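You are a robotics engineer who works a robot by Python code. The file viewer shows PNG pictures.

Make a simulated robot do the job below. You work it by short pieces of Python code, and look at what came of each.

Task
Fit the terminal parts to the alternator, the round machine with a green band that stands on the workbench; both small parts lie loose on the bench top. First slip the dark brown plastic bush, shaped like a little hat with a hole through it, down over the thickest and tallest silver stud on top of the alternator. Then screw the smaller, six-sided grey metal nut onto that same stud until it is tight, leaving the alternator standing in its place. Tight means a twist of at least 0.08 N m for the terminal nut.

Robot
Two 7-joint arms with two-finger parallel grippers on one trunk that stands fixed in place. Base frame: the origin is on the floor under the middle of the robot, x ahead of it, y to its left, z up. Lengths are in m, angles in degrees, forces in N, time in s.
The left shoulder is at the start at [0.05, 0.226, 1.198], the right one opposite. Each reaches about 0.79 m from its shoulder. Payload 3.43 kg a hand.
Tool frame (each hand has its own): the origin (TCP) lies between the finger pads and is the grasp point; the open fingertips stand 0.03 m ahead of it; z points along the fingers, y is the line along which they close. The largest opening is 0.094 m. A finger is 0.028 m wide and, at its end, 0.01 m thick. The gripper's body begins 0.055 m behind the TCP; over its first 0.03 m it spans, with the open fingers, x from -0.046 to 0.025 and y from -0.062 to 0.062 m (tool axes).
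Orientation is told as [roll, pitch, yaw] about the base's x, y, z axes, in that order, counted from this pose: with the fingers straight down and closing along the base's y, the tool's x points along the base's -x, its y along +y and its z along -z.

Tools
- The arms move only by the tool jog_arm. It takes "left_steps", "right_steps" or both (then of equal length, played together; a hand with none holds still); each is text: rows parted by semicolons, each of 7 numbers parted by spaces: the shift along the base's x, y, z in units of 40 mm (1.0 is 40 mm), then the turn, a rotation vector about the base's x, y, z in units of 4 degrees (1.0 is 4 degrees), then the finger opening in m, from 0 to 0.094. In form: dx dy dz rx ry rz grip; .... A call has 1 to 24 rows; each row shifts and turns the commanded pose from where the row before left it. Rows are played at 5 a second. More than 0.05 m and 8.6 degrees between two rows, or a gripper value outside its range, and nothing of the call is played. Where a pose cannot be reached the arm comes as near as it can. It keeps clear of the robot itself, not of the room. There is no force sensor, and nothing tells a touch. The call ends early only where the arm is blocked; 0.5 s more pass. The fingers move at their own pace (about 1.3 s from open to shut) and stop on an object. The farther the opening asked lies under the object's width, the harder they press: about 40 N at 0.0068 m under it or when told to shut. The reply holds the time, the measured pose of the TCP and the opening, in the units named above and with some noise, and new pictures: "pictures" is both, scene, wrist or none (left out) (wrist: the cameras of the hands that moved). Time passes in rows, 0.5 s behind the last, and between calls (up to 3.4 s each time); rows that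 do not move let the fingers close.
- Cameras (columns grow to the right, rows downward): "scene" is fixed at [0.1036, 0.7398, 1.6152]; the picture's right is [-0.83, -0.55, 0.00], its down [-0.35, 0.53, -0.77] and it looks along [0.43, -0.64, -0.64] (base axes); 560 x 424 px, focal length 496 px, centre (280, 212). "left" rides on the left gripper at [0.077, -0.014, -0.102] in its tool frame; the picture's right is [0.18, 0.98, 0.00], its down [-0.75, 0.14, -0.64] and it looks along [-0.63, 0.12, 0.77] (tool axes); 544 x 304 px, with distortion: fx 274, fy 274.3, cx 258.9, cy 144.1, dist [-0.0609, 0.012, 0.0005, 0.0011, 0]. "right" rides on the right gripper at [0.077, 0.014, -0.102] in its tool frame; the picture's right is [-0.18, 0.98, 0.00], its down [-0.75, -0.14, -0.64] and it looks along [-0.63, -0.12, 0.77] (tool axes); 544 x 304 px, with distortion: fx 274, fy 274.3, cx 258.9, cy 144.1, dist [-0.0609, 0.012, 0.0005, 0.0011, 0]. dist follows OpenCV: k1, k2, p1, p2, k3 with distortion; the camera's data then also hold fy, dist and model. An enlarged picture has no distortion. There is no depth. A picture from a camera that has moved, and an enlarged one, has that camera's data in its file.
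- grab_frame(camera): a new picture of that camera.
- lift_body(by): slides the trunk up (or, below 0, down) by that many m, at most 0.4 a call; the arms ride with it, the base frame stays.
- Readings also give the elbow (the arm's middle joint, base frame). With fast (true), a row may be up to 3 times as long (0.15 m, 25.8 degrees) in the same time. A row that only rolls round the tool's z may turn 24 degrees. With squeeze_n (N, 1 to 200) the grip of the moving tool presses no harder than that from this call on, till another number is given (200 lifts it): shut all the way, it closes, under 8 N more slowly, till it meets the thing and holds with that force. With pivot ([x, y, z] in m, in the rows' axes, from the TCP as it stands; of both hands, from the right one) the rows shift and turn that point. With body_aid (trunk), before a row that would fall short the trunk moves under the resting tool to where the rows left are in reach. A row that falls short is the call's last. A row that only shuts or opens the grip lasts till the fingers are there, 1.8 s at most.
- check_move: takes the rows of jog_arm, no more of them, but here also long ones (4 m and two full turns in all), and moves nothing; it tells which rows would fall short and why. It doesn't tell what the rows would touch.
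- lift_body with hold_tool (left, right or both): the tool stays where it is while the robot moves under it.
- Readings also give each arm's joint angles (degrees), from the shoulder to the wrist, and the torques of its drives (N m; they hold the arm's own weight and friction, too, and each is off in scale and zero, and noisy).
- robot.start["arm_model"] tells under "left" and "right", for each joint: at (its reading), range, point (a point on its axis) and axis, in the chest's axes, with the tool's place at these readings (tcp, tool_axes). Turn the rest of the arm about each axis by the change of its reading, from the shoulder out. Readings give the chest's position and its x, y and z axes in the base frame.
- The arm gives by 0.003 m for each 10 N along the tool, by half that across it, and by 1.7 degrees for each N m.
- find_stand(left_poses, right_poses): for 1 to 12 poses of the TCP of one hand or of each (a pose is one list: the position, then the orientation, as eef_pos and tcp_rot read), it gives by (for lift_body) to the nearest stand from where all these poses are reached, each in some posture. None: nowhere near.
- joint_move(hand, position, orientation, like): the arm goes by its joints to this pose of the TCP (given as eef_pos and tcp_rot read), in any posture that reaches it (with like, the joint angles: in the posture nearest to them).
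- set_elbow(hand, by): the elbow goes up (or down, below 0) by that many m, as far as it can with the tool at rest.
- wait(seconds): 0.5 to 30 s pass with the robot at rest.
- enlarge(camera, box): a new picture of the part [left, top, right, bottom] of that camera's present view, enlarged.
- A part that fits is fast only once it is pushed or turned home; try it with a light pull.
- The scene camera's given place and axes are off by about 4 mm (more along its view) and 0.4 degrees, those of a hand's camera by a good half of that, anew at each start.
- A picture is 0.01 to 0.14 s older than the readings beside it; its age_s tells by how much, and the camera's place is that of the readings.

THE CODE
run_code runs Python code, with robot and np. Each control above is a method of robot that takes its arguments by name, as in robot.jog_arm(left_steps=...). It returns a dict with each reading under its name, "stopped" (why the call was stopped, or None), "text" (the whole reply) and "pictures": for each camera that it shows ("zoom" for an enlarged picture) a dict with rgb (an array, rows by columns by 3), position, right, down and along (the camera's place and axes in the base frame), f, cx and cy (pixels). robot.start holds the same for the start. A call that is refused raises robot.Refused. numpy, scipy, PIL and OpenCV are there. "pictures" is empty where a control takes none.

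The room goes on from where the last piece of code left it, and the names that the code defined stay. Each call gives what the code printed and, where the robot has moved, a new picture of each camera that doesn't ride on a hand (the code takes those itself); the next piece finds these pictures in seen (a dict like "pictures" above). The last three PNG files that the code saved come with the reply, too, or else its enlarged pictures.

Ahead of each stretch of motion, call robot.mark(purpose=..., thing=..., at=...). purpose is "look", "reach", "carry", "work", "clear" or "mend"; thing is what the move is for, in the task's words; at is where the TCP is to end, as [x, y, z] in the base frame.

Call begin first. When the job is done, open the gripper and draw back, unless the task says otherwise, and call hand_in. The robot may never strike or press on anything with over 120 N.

Request:
begin()

```text
The code runs in /workdir/runs/start0.
t: 0.0
left_eef_pos: [0.2626, 0.3157, 1.278]
left_tcp_rot: [0.0, 0.1, 0.1]
left_width: 0.0942
left_joint angles: [12.1, 124.1, 26.6, 114.9, -40.8, 105.5, -143.1]
left_joint torques: [1.7, 6.24, 5.1, -4.81, -0.01, 0.07, 0.02]
left_elbow: [0.029, 0.4717, 1.3759]
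right_eef_pos: [0.3419, 0.0564, 1.3107]
right_tcp_rot: [0.2, 0.0, 0.0]
right_width: 0.0941
right_joint angles: [123.0, -0.6, -70.9, 72.1, -61.3, 115.0, -95.1]
right_joint torques: [9.33, 5.45, 5.85, -2.76, 0.13, -0.03, 0.11]
right_elbow: [0.2982, -0.202, 1.3679]
trunk travel left (down, up): [-0.225, 0.042]
chest position: [0.0008, 0.0, 1.1967]
chest axes: [[1.0, 0.0, 0.0], [0.0, 1.0, 0.0], [0.0, 0.0, 1.0]]
at 0 s; pictures: scene
```

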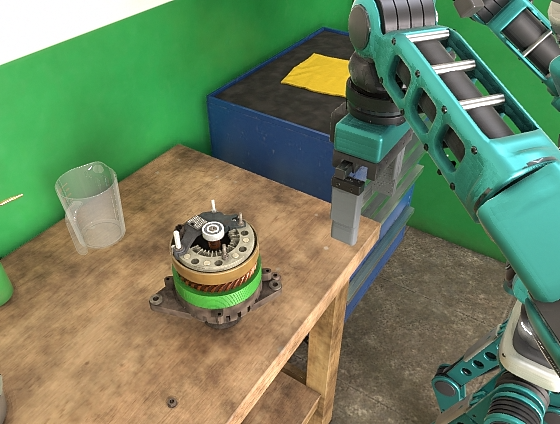

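```python
print(robot.start.keys())
print(robot.start['text'] if 'text' in robot.start else '')
print(robot.start['arm_model'])
from PIL import Image
import cv2
def save(p,name,scale=1):
    im=Image.fromarray(np.asarray(p['rgb']).astype(np.uint8))
    if scale!=1: im=im.resize((int(im.width*scale),int(im.height*scale)),Image.LANCZOS)
    im.save(name)
def meta(p): return {k:(np.round(v,4).tolist() if k!='rgb' and not isinstance(v,str) and v is not None else (v if isinstance(v,str) else None)) for k,v in p.items()}
L=robot.grab_frame(camera='left'); R=robot.grab_frame(camera='right'); S=robot.grab_frame(camera='scene')
print(L['text'])
for r,n in ((L,'left'),(R,'right'),(S,'scene')):
    print(r['pictures'].keys()); p=r['pictures'][n]; print(meta(p)); save(p,n+'.png',2)
```

```text
dict_keys(['stopped', 'text', 't', 'left_eef_pos', 'left_tcp_rot', 'left_width', 'left_joint angles', 'left_joint torques', 'left_elbow', 'right_eef_pos', 'right_tcp_rot', 'right_width', 'right_joint angles', 'right_joint torques', 'right_elbow', 'trunk travel left (down, up)', 'chest position', 'chest axes', 'pictures', 'arm_model'])
t: 0.0
left_eef_pos: [0.2626, 0.3157, 1.278]
left_tcp_rot: [0.0, 0.1, 0.1]
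left_width: 0.0942
left_joint angles: [12.1, 124.1, 26.6, 114.9, -40.8, 105.5, -143.1]
left_joint torques: [1.7, 6.24, 5.1, -4.81, -0.01, 0.07, 0.02]
left_elbow: [0.029, 0.4717, 1.3759]
right_eef_pos: [0.3419, 0.0564, 1.3107]
right_tcp_rot: [0.2, 0.0, 0.0]
right_width: 0.0941
right_joint angles: [123.0, -0.6, -70.9, 72.1, -61.3, 115.0, -95.1]
right_joint torques: [9.33, 5.45, 5.85, -2.76, 0.13, -0.03, 0.11]
right_elbow: [0.2982, -0.202, 1.3679]
trunk travel left (down, up): [-0.225, 0.042]
chest position: [0.0008, 0.0, 1.1967]
chest axes: [[1.0, 0.0, 0.0], [0.0, 1.0, 0.0], [0.0, 0.0, 1.0]]
{'left': {'at': [12.11, 124.08, 26.64, 114.95, -40.83, 105.53, -143.13], 'range': [[-66.0, 170.0], [-23.0, 147.0], [-147.0, 147.0], [2.0, 144.0], [-164.0, 164.0], [-115.0, 115.0], [-172.0, 172.0]], 'point': [[0.05, 0.1612, 0.0], [0.05, 0.2256, 0.0], [0.0393, 0.3011, 0.0499], [0.0302, 0.4722, 0.1775], [0.1074, 0.4308, 0.2173], [0.2616, 0.3154, 0.2709], [0.2616, 0.3154, 0.2159]], 'axis': [[0.0, -1.0, 0.0], [0.9778, 0.0, 0.2098], [0.1175, -0.8282, -0.5479], [0.5937, 0.5009, -0.6298], [-0.7714, 0.5771, -0.2681], [0.5991, 0.8007, 0.0002], [-0.0005, 0.0002, 1.0]], 'slides': [False, False, False, False, False, False, False], 'tcp': [0.2617, 0.3154, 0.0809], 'tool_axes': [[-1.0, -0.0013, -0.0005], [-0.0013, 1.0, -0.0002], [0.0005, -0.0002, -1.0]]}, 'right': {'at': [122.97, -0.62, -70.91, 72.13, -61.28, 114.96, -95.07], 'range': [[-66.0, 170.0], [-23.0, 147.0], [-147.0, 147.0], [2.0, 144.0], [-164.0, 164.0], [-115.0, 115.0], [-172.0, 172.0]], 'point': [[0.05, -0.1612, 0.0], [0.05, -0.2256, 0.0], [0.1265, -0.2246, 0.0496], [0.3011, -0.2034, 0.1707], [0.3258, -0.1241, 0.2192], [0.3417, 0.0564, 0.3037], [0.3417, 0.0564, 0.2487]], 'axis': [[0.0, -1.0, 0.0], [0.5442, 0.0, -0.8389], [0.8389, 0.0109,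 0.5442], [-0.5113, -0.327, 0.7947], [0.0798, 0.9027, 0.4228], [-0.9961, 0.0881, 0.0001], [0.0, 0.0009, -1.0]], 'slides': [False, False, False, False, False, False, False], 'tcp': [0.3417, 0.0565, 0.1137], 'tool_axes': [[-1.0, -0.0004, 0.0], [-0.0004, 1.0, 0.0009], [0.0, 0.0009, -1.0]]}}
taken
dict_keys(['left'])
{'position': [0.1841, 0.3006, 1.3797], 'right': [-0.1855, 0.9827, -0.0005], 'down': [0.7521, 0.1423, 0.6434], 'along': [0.6324, 0.1191, -0.7655], 'f': 274.0, 'cx': 258.9, 'cy': 144.1, 'fy': 274.3, 'dist': [-0.0609, 0.012, 0.0005, 0.0011, 0.0], 'model': 'radial', 'age_s': 0.032, 'rgb': None}
dict_keys(['right'])
{'position': [0.2647, 0.07, 1.4135], 'right': [0.1833, 0.9831, 0.0003], 'down': [0.7531, -0.1408, 0.6426], 'along': [0.6318, -0.1176, -0.7662], 'f': 274.0, 'cx': 258.9, 'cy': 144.1, 'fy': 274.3, 'dist': [-0.0609, 0.012, 0.0005, 0.0011, 0.0], 'model': 'radial', 'age_s': 0.03, 'rgb': None}
dict_keys(['scene'])
{'position': [0.1036, 0.7398, 1.6152], 'right': [-0.8322, -0.5545, 0.0], 'down': [-0.3538, 0.5311, -0.7699], 'along': [0.4269, -0.6407, -0.6382], 'f': 496.2, 'cx': 280.0, 'cy': 212.0, 'age_s': 0.073, 'rgb': None}
at 0 s; pictures: left.png, right.png, scene.png
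```

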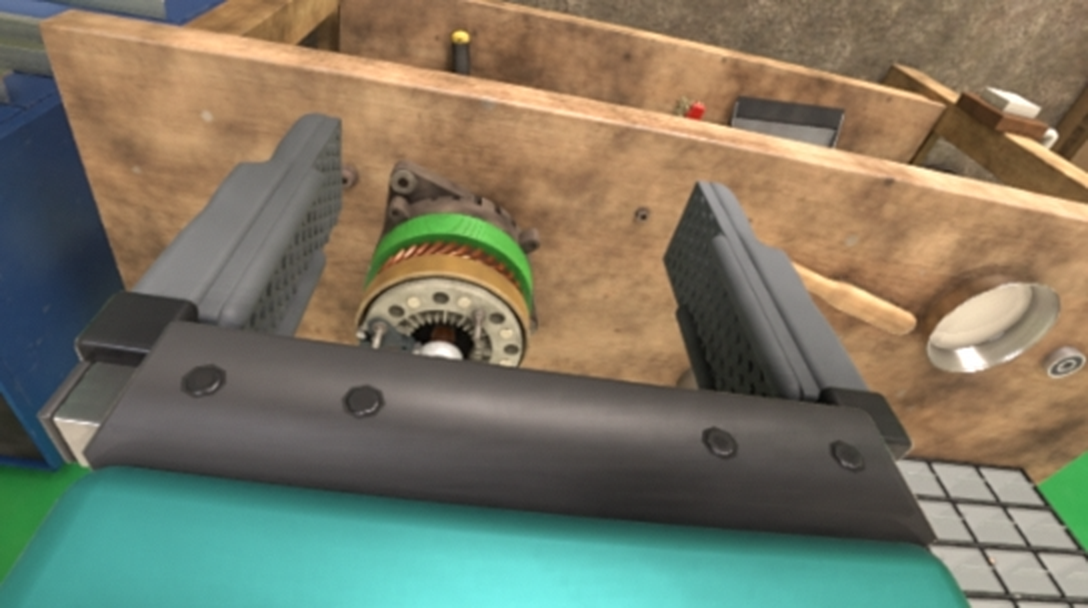

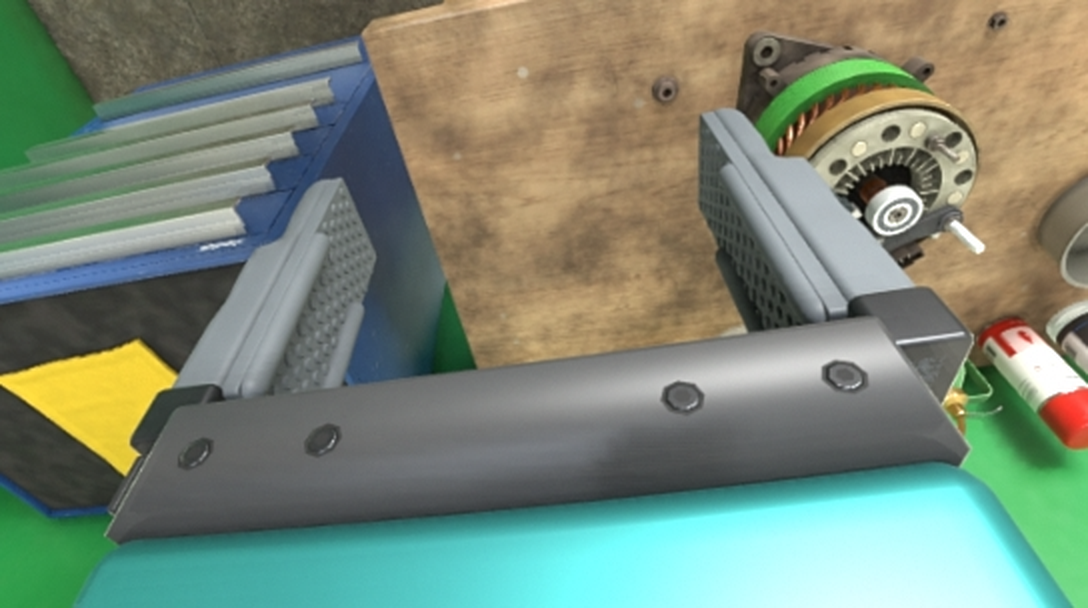

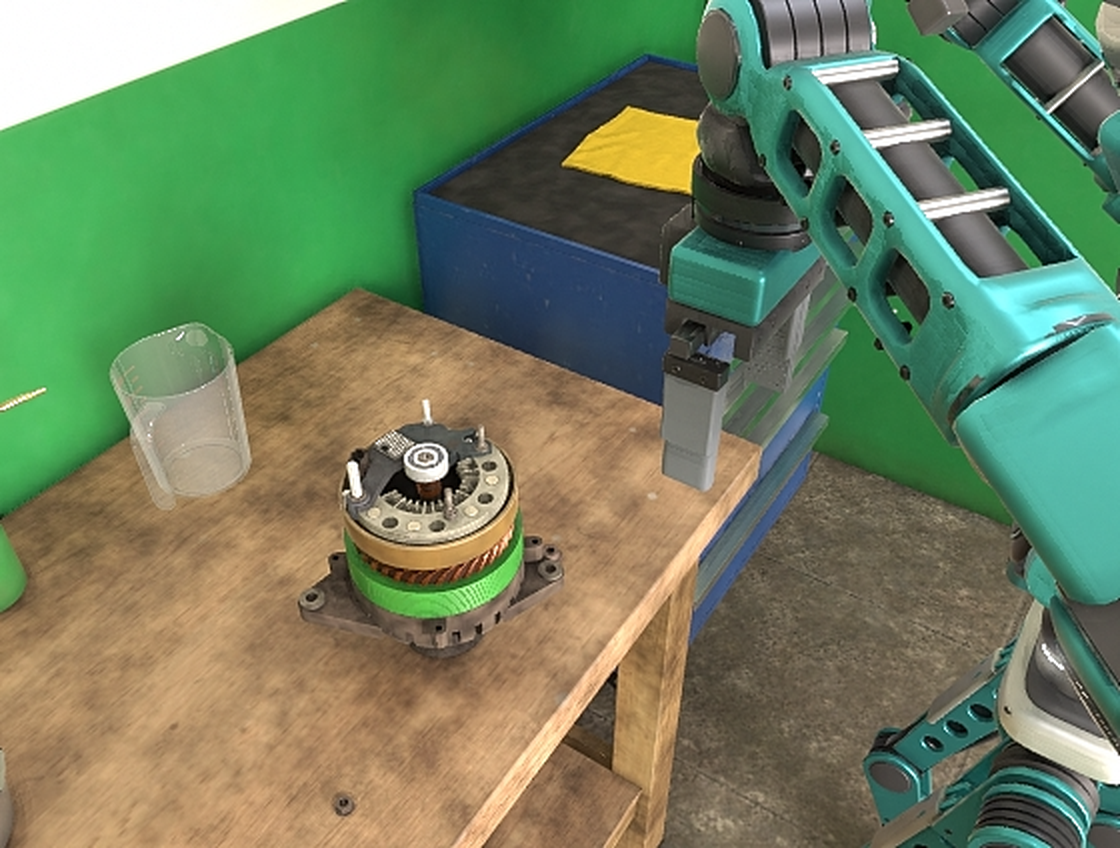

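```python
def zoom(cam,box,name=None):
    r=robot.enlarge(camera=cam,box=list(map(int,box)))
    p=r['pictures']['zoom']
    print(cam,box,p['rgb'].shape,meta(p))
    if name: save(p,name)
    return p
zs1=zoom('scene',[155,185,295,291],'zs1.png')
zr1=zoom('right',[410,40,510,140],'zr1.png')
zl1=zoom('left',[160,70,280,190],'zl1.png')
```

```text
scene [155, 185, 295, 291] (424, 560, 3) {'position': [0.1036, 0.7398, 1.6152], 'right': [-0.8322, -0.5545, 0.0], 'down': [-0.3538, 0.5311, -0.7699], 'along': [0.4269, -0.6407, -0.6382], 'f': 1984.8, 'cx': 500.0, 'cy': 108.0, 'age_s': 0.073, 'rgb': None}
right [410, 40, 510, 140] (307, 544, 3) {'position': [0.2647, 0.07, 1.4135], 'right': [0.1833, 0.9831, 0.0003], 'down': [0.7531, -0.1408, 0.6426], 'along': [0.6318, -0.1176, -0.7662], 'f': 798.2, 'cx': -336.4, 'cy': 319.5, 'age_s': 0.03, 'rgb': None}
left [160, 70, 280, 190] (307, 544, 3) {'position': [0.1841, 0.3006, 1.3797], 'right': [-0.1855, 0.9827, -0.0005], 'down': [0.7521, 0.1423, 0.6434], 'along': [0.6324, 0.1191, -0.7655], 'f': 693.8, 'cx': 372.0, 'cy': 189.8, 'age_s': 0.032, 'rgb': None}
at 0 s; pictures: zs1.png, zr1.png, zl1.png
```

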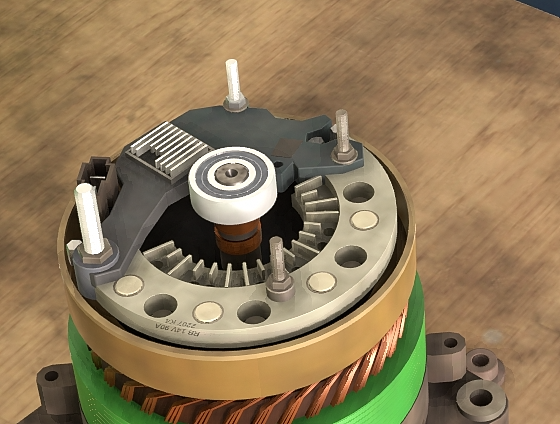

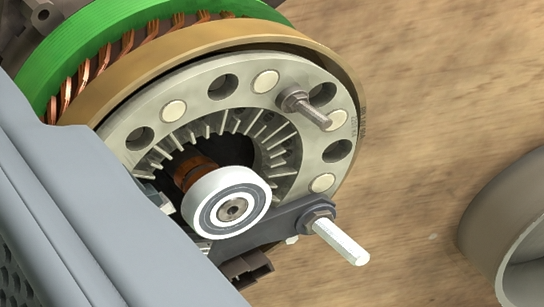

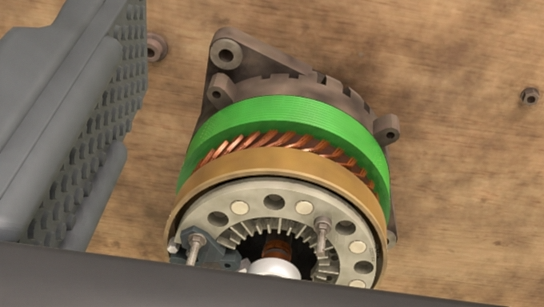

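```python
zs_stud=zoom('scene',[142,214,212,267],'a.png')
zr_stud=zoom('right',[440,88,530,139],'b.png')
zs_nut=zoom('scene',[137,371,207,424],'c.png')
```

```text
scene [142, 214, 212, 267] (424, 560, 3) {'position': [0.1036, 0.7398, 1.6152], 'right': [-0.8322, -0.5545, 0.0], 'down': [-0.3538, 0.5311, -0.7699], 'along': [0.4269, -0.6407, -0.6382], 'f': 3969.7, 'cx': 1104.0, 'cy': -16.0, 'age_s': 0.073, 'rgb': None}
right [440, 88, 530, 139] (307, 544, 3) {'position': [0.2647, 0.07, 1.4135], 'right': [0.1833, 0.9831, 0.0003], 'down': [0.7531, -0.1408, 0.6426], 'along': [0.6318, -0.1176, -0.7662], 'f': 1490.2, 'cx': -1008.6, 'cy': 329.0, 'age_s': 0.03, 'rgb': None}
scene [137, 371, 207, 424] (424, 560, 3) {'position': [0.1036, 0.7398, 1.6152], 'right': [-0.8322, -0.5545, 0.0], 'down': [-0.3538, 0.5311, -0.7699], 'along': [0.4269, -0.6407, -0.6382], 'f': 3969.7, 'cx': 1144.0, 'cy': -1272.0, 'age_s': 0.073, 'rgb': None}
at 0 s; pictures: a.png, b.png, c.png
```

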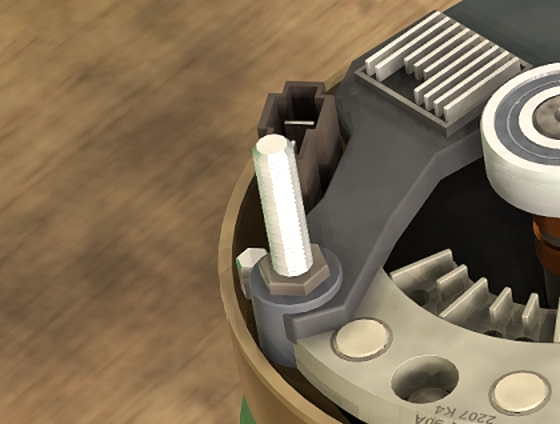

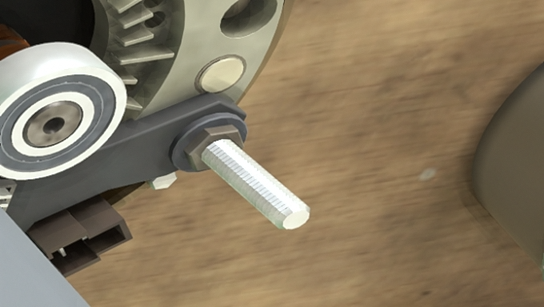

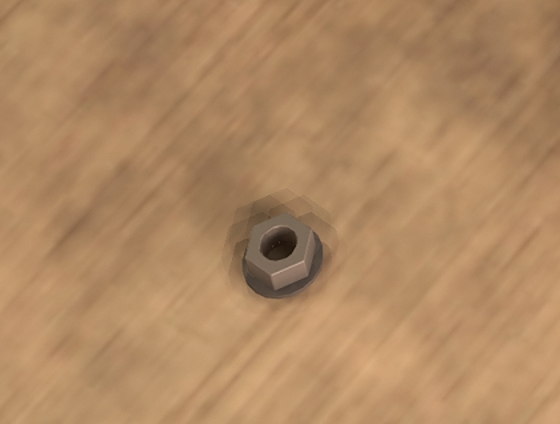

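```python
zr_bush=zoom('right',[290,20,380,71],'a.png')
zl_nut=zoom('left',[276,82,366,133],'b.png')
zr_nut=zoom('right',[453,0,543,51],'c.png')
```

```text
right [290, 20, 380, 71] (307, 544, 3) {'position': [0.2647, 0.07, 1.4135], 'right': [0.1833, 0.9831, 0.0003], 'down': [0.7531, -0.1408, 0.6426], 'along': [0.6318, -0.1176, -0.7662], 'f': 1572.3, 'cx': -172.8, 'cy': 728.3, 'age_s': 0.03, 'rgb': None}
left [276, 82, 366, 133] (307, 544, 3) {'position': [0.1841, 0.3006, 1.3797], 'right': [-0.1855, 0.9827, -0.0005], 'down': [0.7521, 0.1423, 0.6434], 'along': [0.6324, 0.1191, -0.7655], 'f': 1630.0, 'cx': -100.8, 'cy': 373.2, 'age_s': 0.032, 'rgb': None}
right [453, 0, 543, 51] (307, 544, 3) {'position': [0.2647, 0.07, 1.4135], 'right': [0.1833, 0.9831, 0.0003], 'down': [0.7531, -0.1408, 0.6426], 'along': [0.6318, -0.1176, -0.7662], 'f': 1459.8, 'cx': -1069.4, 'cy': 820.1, 'age_s': 0.03, 'rgb': None}
at 0 s; pictures: a.png, b.png, c.png
```

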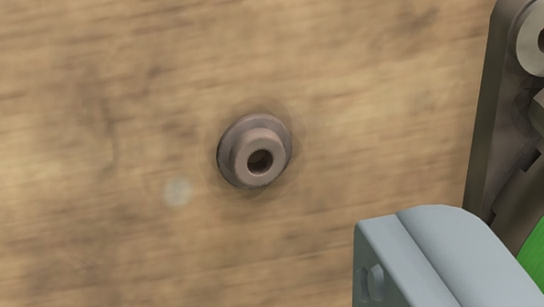

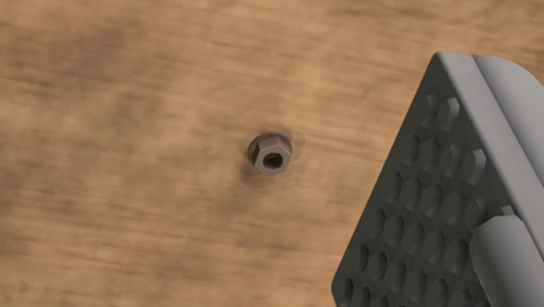

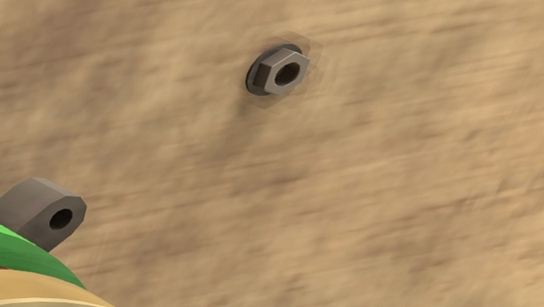

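```python
def ray(p,u,v):
    r,d,a=[np.array(p[k],float) for k in('right','down','along')]
    if p.get('dist') is not None:
        K=np.array([[p['f'],0,p['cx']],[0,p['fy'],p['cy']],[0,0,1]])
        x,y=cv2.undistortPoints(np.array([[[u,v]]],float),K,np.array(p['dist'],float))[0,0]
    else:
        x,y=(u-p['cx'])/p['f'],(v-p['cy'])/p['f']
    w=a+x*r+y*d
    return np.array(p['position'],float),w/np.linalg.norm(w)
def tri(*rays):
    A=np.zeros((3,3));b=np.zeros(3)
    for o,w in rays:
        M=np.eye(3)-np.outer(w,w);A+=M;b+=M@o
    x=np.linalg.solve(A,b)
    return x,[float(np.round(np.linalg.norm(np.cross(x-o,w))*1000,2)) for o,w in rays]
def proj(p,X):
    r,d,a=[np.array(p[k],float) for k in('right','down','along')]
    q=np.array(X)-np.array(p['position']);x,y=q@r/(q@a),q@d/(q@a)
    if p.get('dist') is not None:
        k1,k2,p1,p2,k3=p['dist'];r2=x*x+y*y;s=1+k1*r2+k2*r2*r2
        x,y=x*s+2*p1*x*y+p2*(r2+2*x*x),y*s+p1*(r2+2*y*y)+2*p2*x*y
        return np.array([p['cx']+p['f']*x,p['cy']+p['fy']*y])
    return np.array([p['cx']+p['f']*x,p['cy']+p['f']*y])
def onz(r,z):
    o,w=r;return o+w*(z-o[2])/w[2]
np.set_printoptions(precision=4,suppress=True)
print('stud top',tri(ray(zs_stud,272,144),ray(zr_stud,295,219)))
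print('stud base',tri(ray(zs_stud,293,267),ray(zr_stud,215,148)))
print('nut top',tri(ray(zs_nut,278.5,243),ray(zl_nut,273,160),ray(zr_nut,287.5,73.5)))
print('nut top s,l',tri(ray(zs_nut,278.5,243),ray(zl_nut,273,160)))
print('nut top s,r',tri(ray(zs_nut,278.5,243),ray(zr_nut,287.5,73.5)))
print('nut top l,r',tri(ray(zl_nut,273,160),ray(zr_nut,287.5,73.5)))
print('bush top',tri(ray(zr_bush,260,162),ray(zl1,151,52)))
print('bearing top',tri(ray(zs1,231,173),ray(zr1,233,209)))
print('short stud top',tri(ray(zs1,276,241),ray(zr1,327,125),ray(zl1,322,252)))
print('ear',tri(ray(zs1,481,398),ray(zl1,226,54)))
zs_b=zoom('scene',[245,250,315,303],'a.png')
zl_b=zoom('left',[140,65,230,116],'b.png')
```

```text
stud top (array([0.5479, 0.3574, 1.1047]), [2.64, 2.64])
stud base (array([0.5479, 0.3574, 1.0721]), [2.87, 2.87])
nut top (array([0.4705, 0.4911, 0.8843]), [3.85, 0.5, 3.93])
nut top s,l (array([0.4734, 0.4912, 0.8832]), [1.79, 1.79])
nut top s,r (array([0.4704, 0.4913, 0.8844]), [3.88, 3.88])
nut top l,r (array([0.4665, 0.4881, 0.8882]), [1.74, 1.74])
bush top (array([0.4824, 0.1778, 0.887 ]), [0.73, 0.73])
bearing top (array([0.5217, 0.3032, 1.0849]), [3.16, 3.16])
short stud top (array([0.4781, 0.3272, 1.0897]), [3.48, 2.43, 1.98])
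ear (array([0.4422, 0.2439, 0.9461]), [2.65, 2.65])
scene [245, 250, 315, 303] (424, 560, 3) {'position': [0.1036, 0.7398, 1.6152], 'right': [-0.8322, -0.5545, 0.0], 'down': [-0.3538, 0.5311, -0.7699], 'along': [0.4269, -0.6407, -0.6382], 'f': 3969.7, 'cx': 280.0, 'cy': -304.0, 'age_s': 0.073, 'rgb': None}
left [140, 65, 230, 116] (307, 544, 3) {'position': [0.1841, 0.3006, 1.3797], 'right': [-0.1855, 0.9827, -0.0005], 'down': [0.7521, 0.1423, 0.6434], 'along': [0.6324, 0.1191, -0.7655], 'f': 1607.5, 'cx': 712.1, 'cy': 471.8, 'age_s': 0.032, 'rgb': None}
at 0 s; pictures: a.png, b.png
```

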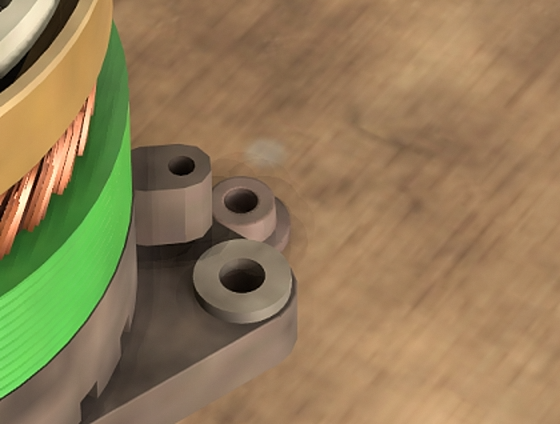

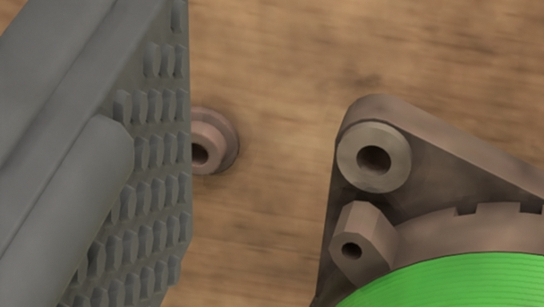

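```python
zs_alt=zoom('scene',[135,195,315,331],'a.png')
zs_grip=zoom('scene',[270,90,490,256],'b.png')
zr_alt=zoom('right',[350,0,530,101],'c.png')
print('bush top',tri(ray(zr_bush,260,162),ray(zl_b,198,155),ray(zs_b,241,201)))
print('lug',tri(ray(zl_b,351,250),ray(zs_b,181,165)))
print('ear',tri(ray(zl_b,373,160),ray(zs_b,242,275)))
```

```text
scene [135, 195, 315, 331] (424, 560, 3) {'position': [0.1036, 0.7398, 1.6152], 'right': [-0.8322, -0.5545, 0.0], 'down': [-0.3538, 0.5311, -0.7699], 'along': [0.4269, -0.6407, -0.6382], 'f': 1543.8, 'cx': 451.1, 'cy': 53.3, 'age_s': 0.073, 'rgb': None}
scene [270, 90, 490, 256] (424, 560, 3) {'position': [0.1036, 0.7398, 1.6152], 'right': [-0.8322, -0.5545, 0.0], 'down': [-0.3538, 0.5311, -0.7699], 'along': [0.4269, -0.6407, -0.6382], 'f': 1263.1, 'cx': 25.5, 'cy': 311.3, 'age_s': 0.073, 'rgb': None}
right [350, 0, 530, 101] (307, 544, 3) {'position': [0.2647, 0.07, 1.4135], 'right': [0.1833, 0.9831, 0.0003], 'down': [0.7531, -0.1408, 0.6426], 'along': [0.6318, -0.1176, -0.7662], 'f': 759.1, 'cx': -254.2, 'cy': 426.1, 'age_s': 0.03, 'rgb': None}
bush top (array([0.4856, 0.1779, 0.886 ]), [3.28, 1.04, 3.98])
lug (array([0.4602, 0.2419, 0.9701]), [2.19, 2.19])
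ear (array([0.4425, 0.2438, 0.9465]), [2.29, 2.29])
at 0 s; pictures: a.png, b.png, c.png
```

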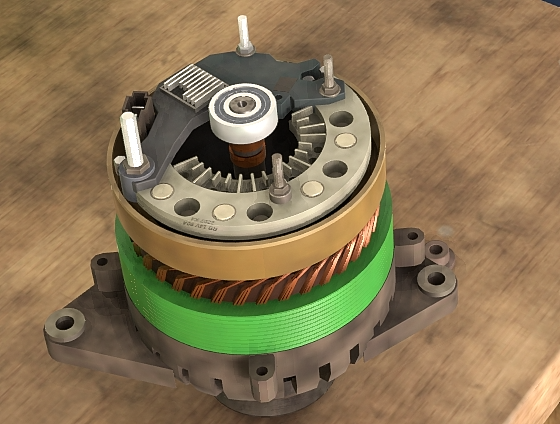

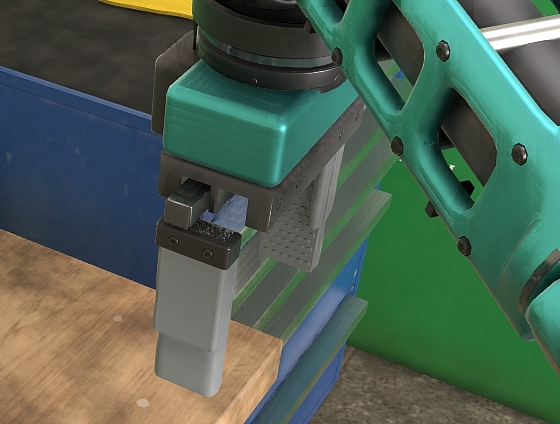

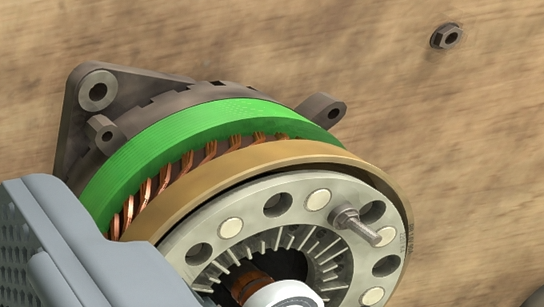

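```python
from scipy.optimize import least_squares
from scipy.spatial.transform import Rotation as Rot
R0=np.diag([-1.,1.,-1.])
def toolR(rpy): return Rot.from_euler('xyz',rpy,degrees=True).as_matrix()@R0
def camR(p):
    M=np.array([p['right'],p['down'],p['along']],float).T
    U,_,Vt=np.linalg.svd(M);return U@Vt
def corr(p,c):
    q=dict(p);M=camR(p)
    q['position']=np.array(p['position'],float)+M@np.array(c[:3])
    M2=M@Rot.from_rotvec(c[3:6]).as_matrix()
    q['right'],q['down'],q['along']=M2.T
    return q
OBS=[] # cam, picture, name, u, v
def ob(cam,p,**k):
    for n,uv in k.items(): OBS.append((cam,p,n,uv[0],uv[1]))
ob('s',zs_stud,stud_top=(272,144),stud_base=(293,267))
ob('r',zr_stud,stud_top=(295,219),stud_base=(215,148),bearing=(55,124),dot1=(222,74))
ob('s',zs_stud,dot1=(362,338))
ob('s',zs_nut,nut=(278.5,243));ob('l',zl_nut,nut=(273,160));ob('r',zr_nut,nut=(287.5,73.5),lug2=(61,218))
ob('r',zr_bush,bush=(260,162),spot=(177,191));ob('l',zl_b,bush=(198,155),lug=(351,250),ear=(373,160));ob('s',zs_b,bush=(241,201),lug=(181,165),ear=(242,275),spot=(265,153))
ob('s',zs1,bearing=(231,173),sstud=(276,241),dot2=(207,313),dot3=(321,281),dot4=(364,219))
ob('r',zr1,sstud=(327,125),dot2=(336,119),dot3=(266,81),dot4=(173,111))
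ob('l',zl1,dot3=(305,207),dot4=(239,207),dot2=(357,247),lug2=(391,133))
ob('r',zr_alt,ear=(98,92),lug=(107,135));ob('s',zs_alt,lug2=(263,370))
def BA(OBS,extra=None,verbose=True):
    names=sorted({o[2] for o in OBS});idx={n:i for i,n in enumerate(names)}
    X0=np.array([tri(*[ray(o[1],o[3],o[4]) for o in OBS if o[2]==n])[0] for n in names])
    sig={'s':np.array([.003,.003,.005]+[np.radians(.3)]*3),'l':np.array([.0015,.0015,.002]+[np.radians(.2)]*3),'r':np.array([.0015,.0015,.002]+[np.radians(.2)]*3)}
    def unpack(x): return {'s':x[:6],'l':x[6:12],'r':x[12:18]},x[18:].reshape(-1,3)
    def f(x):
        C,X=unpack(x);res=[]
        for cam,p,n,u,v in OBS: res+=list((proj(corr(p,C[cam]),X[idx[n]])-[u,v])/1.0)
        for k in C: res+=list(C[k]/sig[k])
        if extra: res+=list(extra(C,{n:X[idx[n]] for n in names}))
        return np.array(res)
    s=least_squares(f,np.r_[np.zeros(18),X0.ravel()],x_scale=0.001,loss='soft_l1',f_scale=2)
    C,X=unpack(s.x);P={n:X[idx[n]] for n in names}
    if verbose:
        for k in C: print(k,C[k][:3]*1000,np.degrees(C[k][3:]))
        for n in names: print(n,P[n],[(o[0],np.round(proj(corr(o[1],C[o[0]]),P[n])-o[3:5],1).tolist()) for o in OBS if o[2]==n])
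    return C,P
C,P=BA(OBS)
def circ(c,r,n=72):
    t=np.linspace(0,2*np.pi,n+1);return np.array(c)+r*np.c_[np.cos(t),np.sin(t),0*t]
def overlay(p,cam,curves,name,scale=2):
    im=cv2.resize(np.asarray(p['rgb']).astype(np.uint8),None,fx=scale,fy=scale,interpolation=cv2.INTER_CUBIC)
    q=corr(p,C[cam])
    cols=[(255,0,0),(0,0,255),(255,0,255),(0,255,255),(255,255,0),(0,255,0)]
    for i,cv in enumerate(curves):
        pts=np.array([proj(q,X) for X in cv])*scale-0.5
        cv2.polylines(im,[np.round(pts*16).astype(np.int32)],False,cols[i%6],1,cv2.LINE_AA,4)
    Image.fromarray(im).save(name)
b=P['bearing']
overlay(zs_alt,'s',[circ([b[0],b[1],1.05],.073),circ([b[0],b[1],1.0],.075),circ([b[0],b[1],0.97],.075)],'a.png')
def box(T,Rm,lo,hi):
    c=lambda i,j,k:T+Rm@np.array([(lo,hi)[i][0],(lo,hi)[j][1],(lo,hi)[k][2]])
    return np.array([c(*t) for t in [(0,0,0),(1,0,0),(1,1,0),(0,1,0),(0,0,0),(0,0,1),(1,0,1),(1,0,0),(1,0,1),(1,1,1),(1,1,0),(1,1,1),(0,1,1),(0,1,0),(0,1,1),(0,0,1)]])
T=np.array(robot.start['left_eef_pos']);Rm=toolR(robot.start['left_tcp_rot'])
overlay(zs_grip,'s',[box(T,Rm,[-.014,.047,0],[.014,.057,.03]),box(T,Rm,[-.014,-.057,0],[.014,-.047,.03]),box(T,Rm,[-.046,-.062,-.085],[.025,.062,-.055])],'b.png')
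```

```text
s [ 5.9869 -0.0413 -1.1992] [0.0233 0.1243 0.1012]
l [ 0.926   0.7507 -0.1229] [ 0.1475 -0.1652 -0.1354]
r [-0.3282  0.118   1.6962] [-0.0235  0.0443  0.1839]
bearing [0.5174 0.2994 1.088 ] [('r', [0.0, 0.2]), ('s', [0.2, 0.2])]
bush [0.4811 0.1769 0.8914] [('r', [0.3, -0.6]), ('l', [-0.9, -0.7]), ('s', [-1.0, -0.3])]
dot1 [0.5261 0.3546 1.066 ] [('r', [-0.0, -0.1]), ('s', [-0.1, -0.1])]
dot2 [0.4906 0.3493 1.0659] [('s', [0.4, -0.2]), ('r', [-0.2, 0.7]), ('l', [1.4, -0.6])]
dot3 [0.4643 0.3115 1.066 ] [('s', [0.3, 0.6]), ('r', [0.2, 0.3]), ('l', [-0.7, 0.5])]
dot4 [0.4718 0.273  1.0659] [('s', [0.3, 0.1]), ('r', [-0.2, 0.1]), ('l', [0.5, 0.4])]
ear [0.4344 0.2447 0.9553] [('l', [0.4, 0.1]), ('s', [0.0, -0.2]), ('r', [-0.5, -0.3])]
lug [0.4513 0.2432 0.9793] [('l', [0.5, 0.3]), ('s', [0.6, 0.1]), ('r', [-0.3, 1.0])]
lug2 [0.4614 0.3651 0.9798] [('r', [0.0, -0.4]), ('l', [-0.9, 1.4]), ('s', [-0.1, 0.4])]
nut [0.4677 0.4879 0.8873] [('s', [-0.0, 0.0]), ('l', [-0.2, -0.4]), ('r', [0.2, 0.4])]
spot [0.4909 0.151  0.8802] [('r', [0.1, 0.3]), ('s', [0.2, 0.1])]
sstud [0.4746 0.3243 1.093 ] [('s', [-0.6, -0.6]), ('r', [-0.2, -0.9])]
stud_base [0.5438 0.3533 1.0747] [('s', [0.1, 0.1]), ('r', [0.0, 0.1])]
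stud_top [0.5438 0.353  1.1071] [('s', [-0.1, -0.1]), ('r', [-0.0, -0.2])]
at 0 s; pictures: a.png, b.png
```

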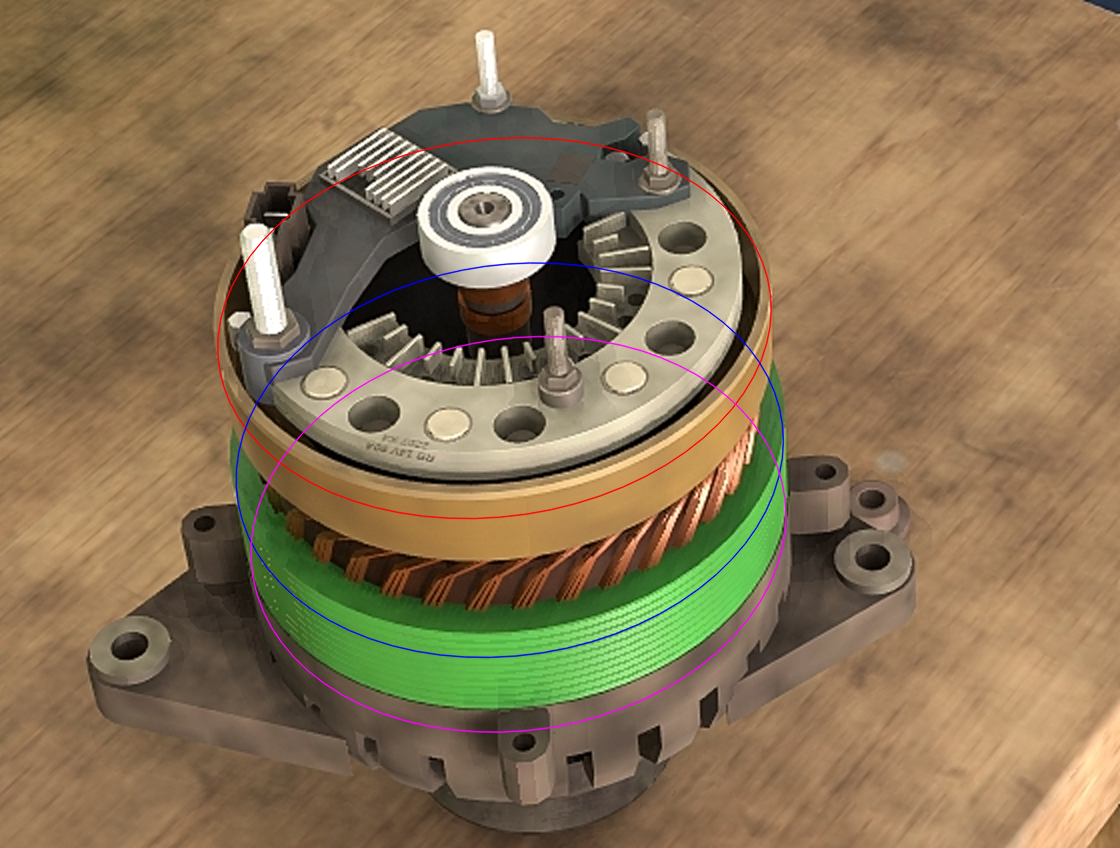

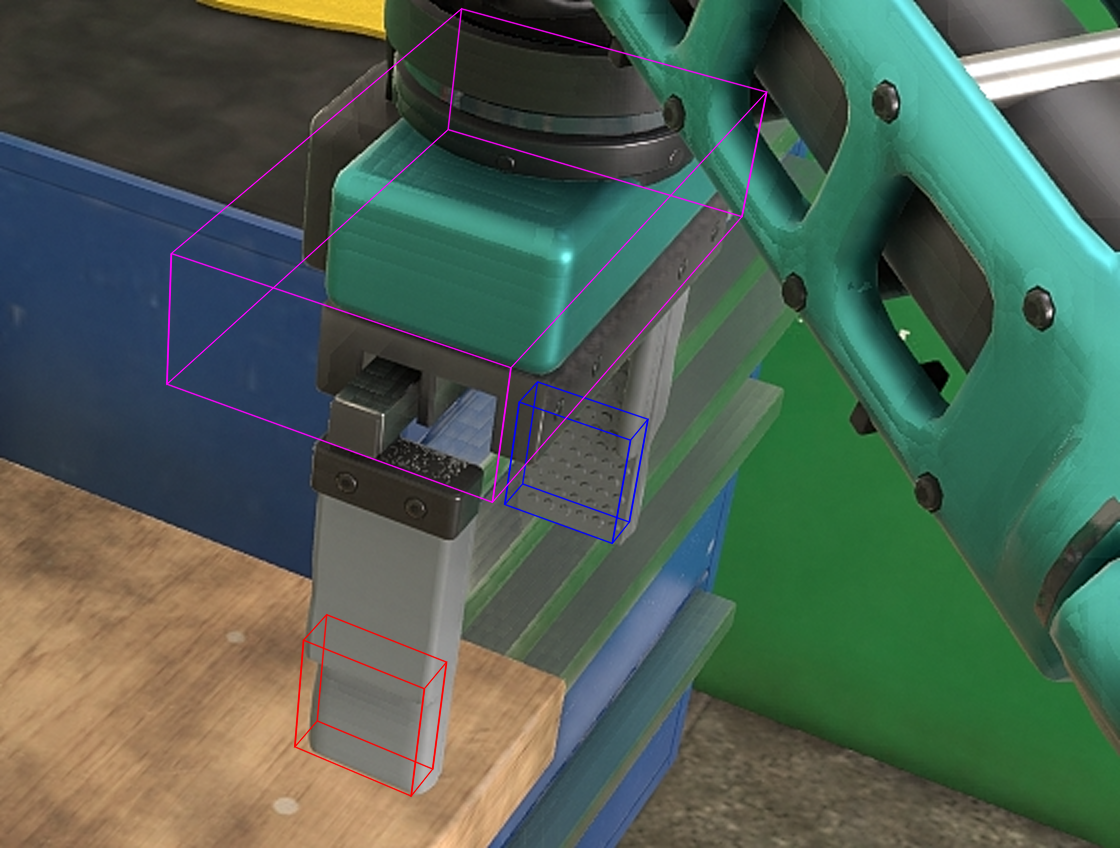

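```python
def zq(cam,box):
    return robot.enlarge(camera=cam,box=[int(round(b)) for b in box])['pictures']['zoom']
def mosaic(cam,region,tw=90,f=None):
    W,H=(560,424) if cam=='scene' else (544,304)
    th=int(round(tw*H/W))
    l,t,r,b=region
    nx=max(1,int(np.ceil((r-l-tw)/(tw*0.93)))+1);ny=max(1,int(np.ceil((b-t-th)/(th*0.9)))+1)
    tiles=[]
    for y in np.linspace(t,max(t,b-th),ny):
        for x in np.linspace(l,max(l,r-tw),nx):
            tiles.append(zq(cam,[x,y,x+tw,y+th]))
    f=f or max(q['f'] for q in tiles)
    x0=min(-q['cx']/q['f'] for q in tiles);x1=max((q['rgb'].shape[1]-q['cx'])/q['f'] for q in tiles)
    y0=min(-q['cy']/q['f'] for q in tiles);y1=max((q['rgb'].shape[0]-q['cy'])/q['f'] for q in tiles)
    w,h=int((x1-x0)*f),int((y1-y0)*f);cx,cy=-x0*f,-y0*f
    acc=np.zeros((h,w,3),np.float32);ws=np.zeros((h,w),np.float32)
    for q in tiles:
        s=f/q['f'];M=np.array([[s,0,(0.5-q['cx'])*s+cx-0.5],[0,s,(0.5-q['cy'])*s+cy-0.5]])
        hh,ww=q['rgb'].shape[:2]
        wt=np.minimum.outer(np.minimum(np.arange(hh),np.arange(hh)[::-1]),np.minimum(np.arange(ww),np.arange(ww)[::-1])).astype(np.float32).clip(0,20)
        wi=cv2.warpAffine(wt,M,(w,h));im=cv2.warpAffine(np.asarray(q['rgb']).astype(np.float32),M,(w,h),flags=cv2.INTER_CUBIC,borderMode=cv2.BORDER_REPLICATE)
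        acc+=im*wi[...,None];ws+=wi
    p={k:np.mean([np.array(q[k],float) for q in tiles],0) for k in('position','right','down','along')}
    p.update(rgb=(acc/np.maximum(ws,1e-6)[...,None]).clip(0,255).astype(np.uint8),f=f,cx=cx,cy=cy)
    p['spread']=np.std([q['position'] for q in tiles],0)
    return p
import time
t0=time.time()
mL0=mosaic('left',[30,10,430,215],tw=90,f=1644.)
print(time.time()-t0,mL0['rgb'].shape,mL0['spread'],mL0['cx'],mL0['cy'],mL0['position'],robot.start['left_eef_pos'],robot.start['left_tcp_rot'])
save(mL0,'a.png',0.6)
```

```text
26.177498817443848 (1303, 2515, 3) [0. 0. 0.] 1452.1559485530545 851.8448553054662 [0.1841 0.3006 1.3797] [0.2626, 0.3157, 1.278] [0.0, 0.1, 0.1]
at 0 s; pictures: a.png
```

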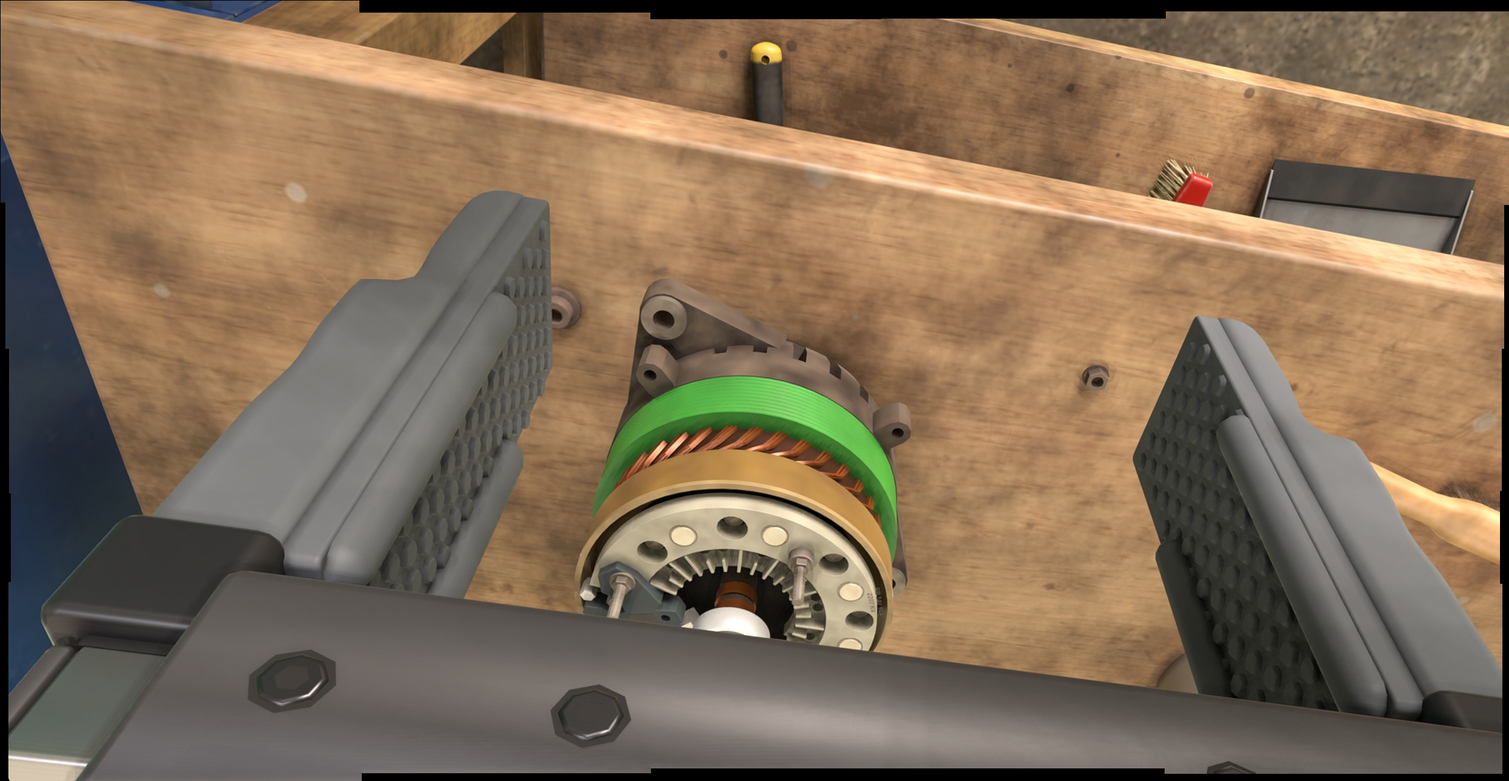

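```python
T0=np.array(robot.start['left_eef_pos']);Rm0=toolR(robot.start['left_tcp_rot'])
print(Rm0.T@(mL0['position']-T0));print(Rm0.T@camR(mL0))
C0={k:np.zeros(6) for k in 'slr'}
Ckeep=C;C=C0
overlay(mL0,'l',[box(T0,Rm0,[-.014,.047,0],[.014,.057,.03]),box(T0,Rm0,[-.014,-.057,0],[.014,-.047,.03])],'a.png',1)
C=Ckeep
im=Image.open('a.png');a=im.crop((650,250,1050,850));b=im.crop((1800,450,2200,1050))
o=Image.new('RGB',(800,600));o.paste(a,(0,0));o.paste(b,(400,0));o.resize((1600,1200),Image.LANCZOS).save('a.png')
def smooth(n):
    s=np.linspace(0,1,n+1);return s*s*(3-2*s)
def rows_from(Ts,Rs,gs):
    out=[]
    for i in range(1,len(Ts)):
        d=(Ts[i]-Ts[i-1])/0.04;rv=np.degrees(Rot.from_matrix(Rs[i]@Rs[i-1].T).as_rotvec())/4
        out.append(' '.join('%.5f'%v for v in list(d)+list(rv))+' %.4f'%gs[i])
    return '; '.join(out)
def ease(n):
    # trapezoid speed profile
    k=min(3,max(1,n//3));v=np.array([min(1,(i+1)/(k+1),(n-i)/(k+1)) for i in range(n)]);return np.r_[0,np.cumsum(v)/v.sum()]
def path(Ta,Ra,Tb,Rb,ga,gb,n,via=None):
    s=ease(n);rv=Rot.from_matrix(Rb@Ra.T).as_rotvec()
    Ta,Tb=np.array(Ta,float),np.array(Tb,float)
    if via is None: Ts=[Ta+(Tb-Ta)*u for u in s]
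    else:
        ctrl=[Ta]+[np.array(v,float) for v in via]+[Tb]
        def bez(u):
            q=list(ctrl)
            while len(q)>1: q=[(1-u)*q[i]+u*q[i+1] for i in range(len(q)-1)]
            return q[0]
        uu=np.linspace(0,1,400);pp=np.array([bez(u) for u in uu]);L=np.r_[0,np.cumsum(np.linalg.norm(np.diff(pp,axis=0),axis=1))]
        Ts=[bez(np.interp(u*L[-1],L,uu)) for u in s]
    Rs=[Rot.from_rotvec(rv*u).as_matrix()@Ra for u in s]
    gs=[gb for u in s]
    return rows_from(Ts,Rs,gs)
def Rtool(yaw,tilt=0):
    # tilt>0 leans the hand's body toward the tool's +x (camera side)
    return Rot.from_euler('z',yaw,degrees=True).as_matrix()@R0@Rot.from_euler('y',-tilt,degrees=True).as_matrix()
def rpy(Rm): return Rot.from_matrix(Rm@R0.T).as_euler('xyz',degrees=True)
Rg=Rtool(73,12);print(Rg,rpy(Rg))
tip=np.array([0.481,0.177,0.886]);Tg=tip-0.03*Rg[:,2]
Tpre=Tg-0.07*Rg[:,2]
rows=path(T0,Rm0,Tpre,Rg,.094,.04,16,via=[[0.42,0.17,1.25],Tpre-0.15*Rg[:,2]])
print(Tpre,robot.check_move(left_steps=rows)['text'])
```

```text
[ 0.0787 -0.015  -0.1016]
[[ 0.1838 -0.7513 -0.6339]
 [ 0.983   0.141   0.1179]
 [ 0.0008 -0.6448  0.7644]]
[[-0.286  -0.9563  0.0608]
 [-0.9354  0.2924  0.1988]
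 [-0.2079  0.     -0.9781]] [ -0. -12.  73.]
[0.4749 0.1571 0.9838] left hand would fall short: row 12, 13, 14 (row 12: joint 1, 2 at its end (1 is at the shoulder); short by 0.023 m and 4.0 degrees; another posture of the arm reaches the last pose; with body_aid the robot looks for a place from which the rows are in reach)
at 0 s; pictures: scene, a.png
```

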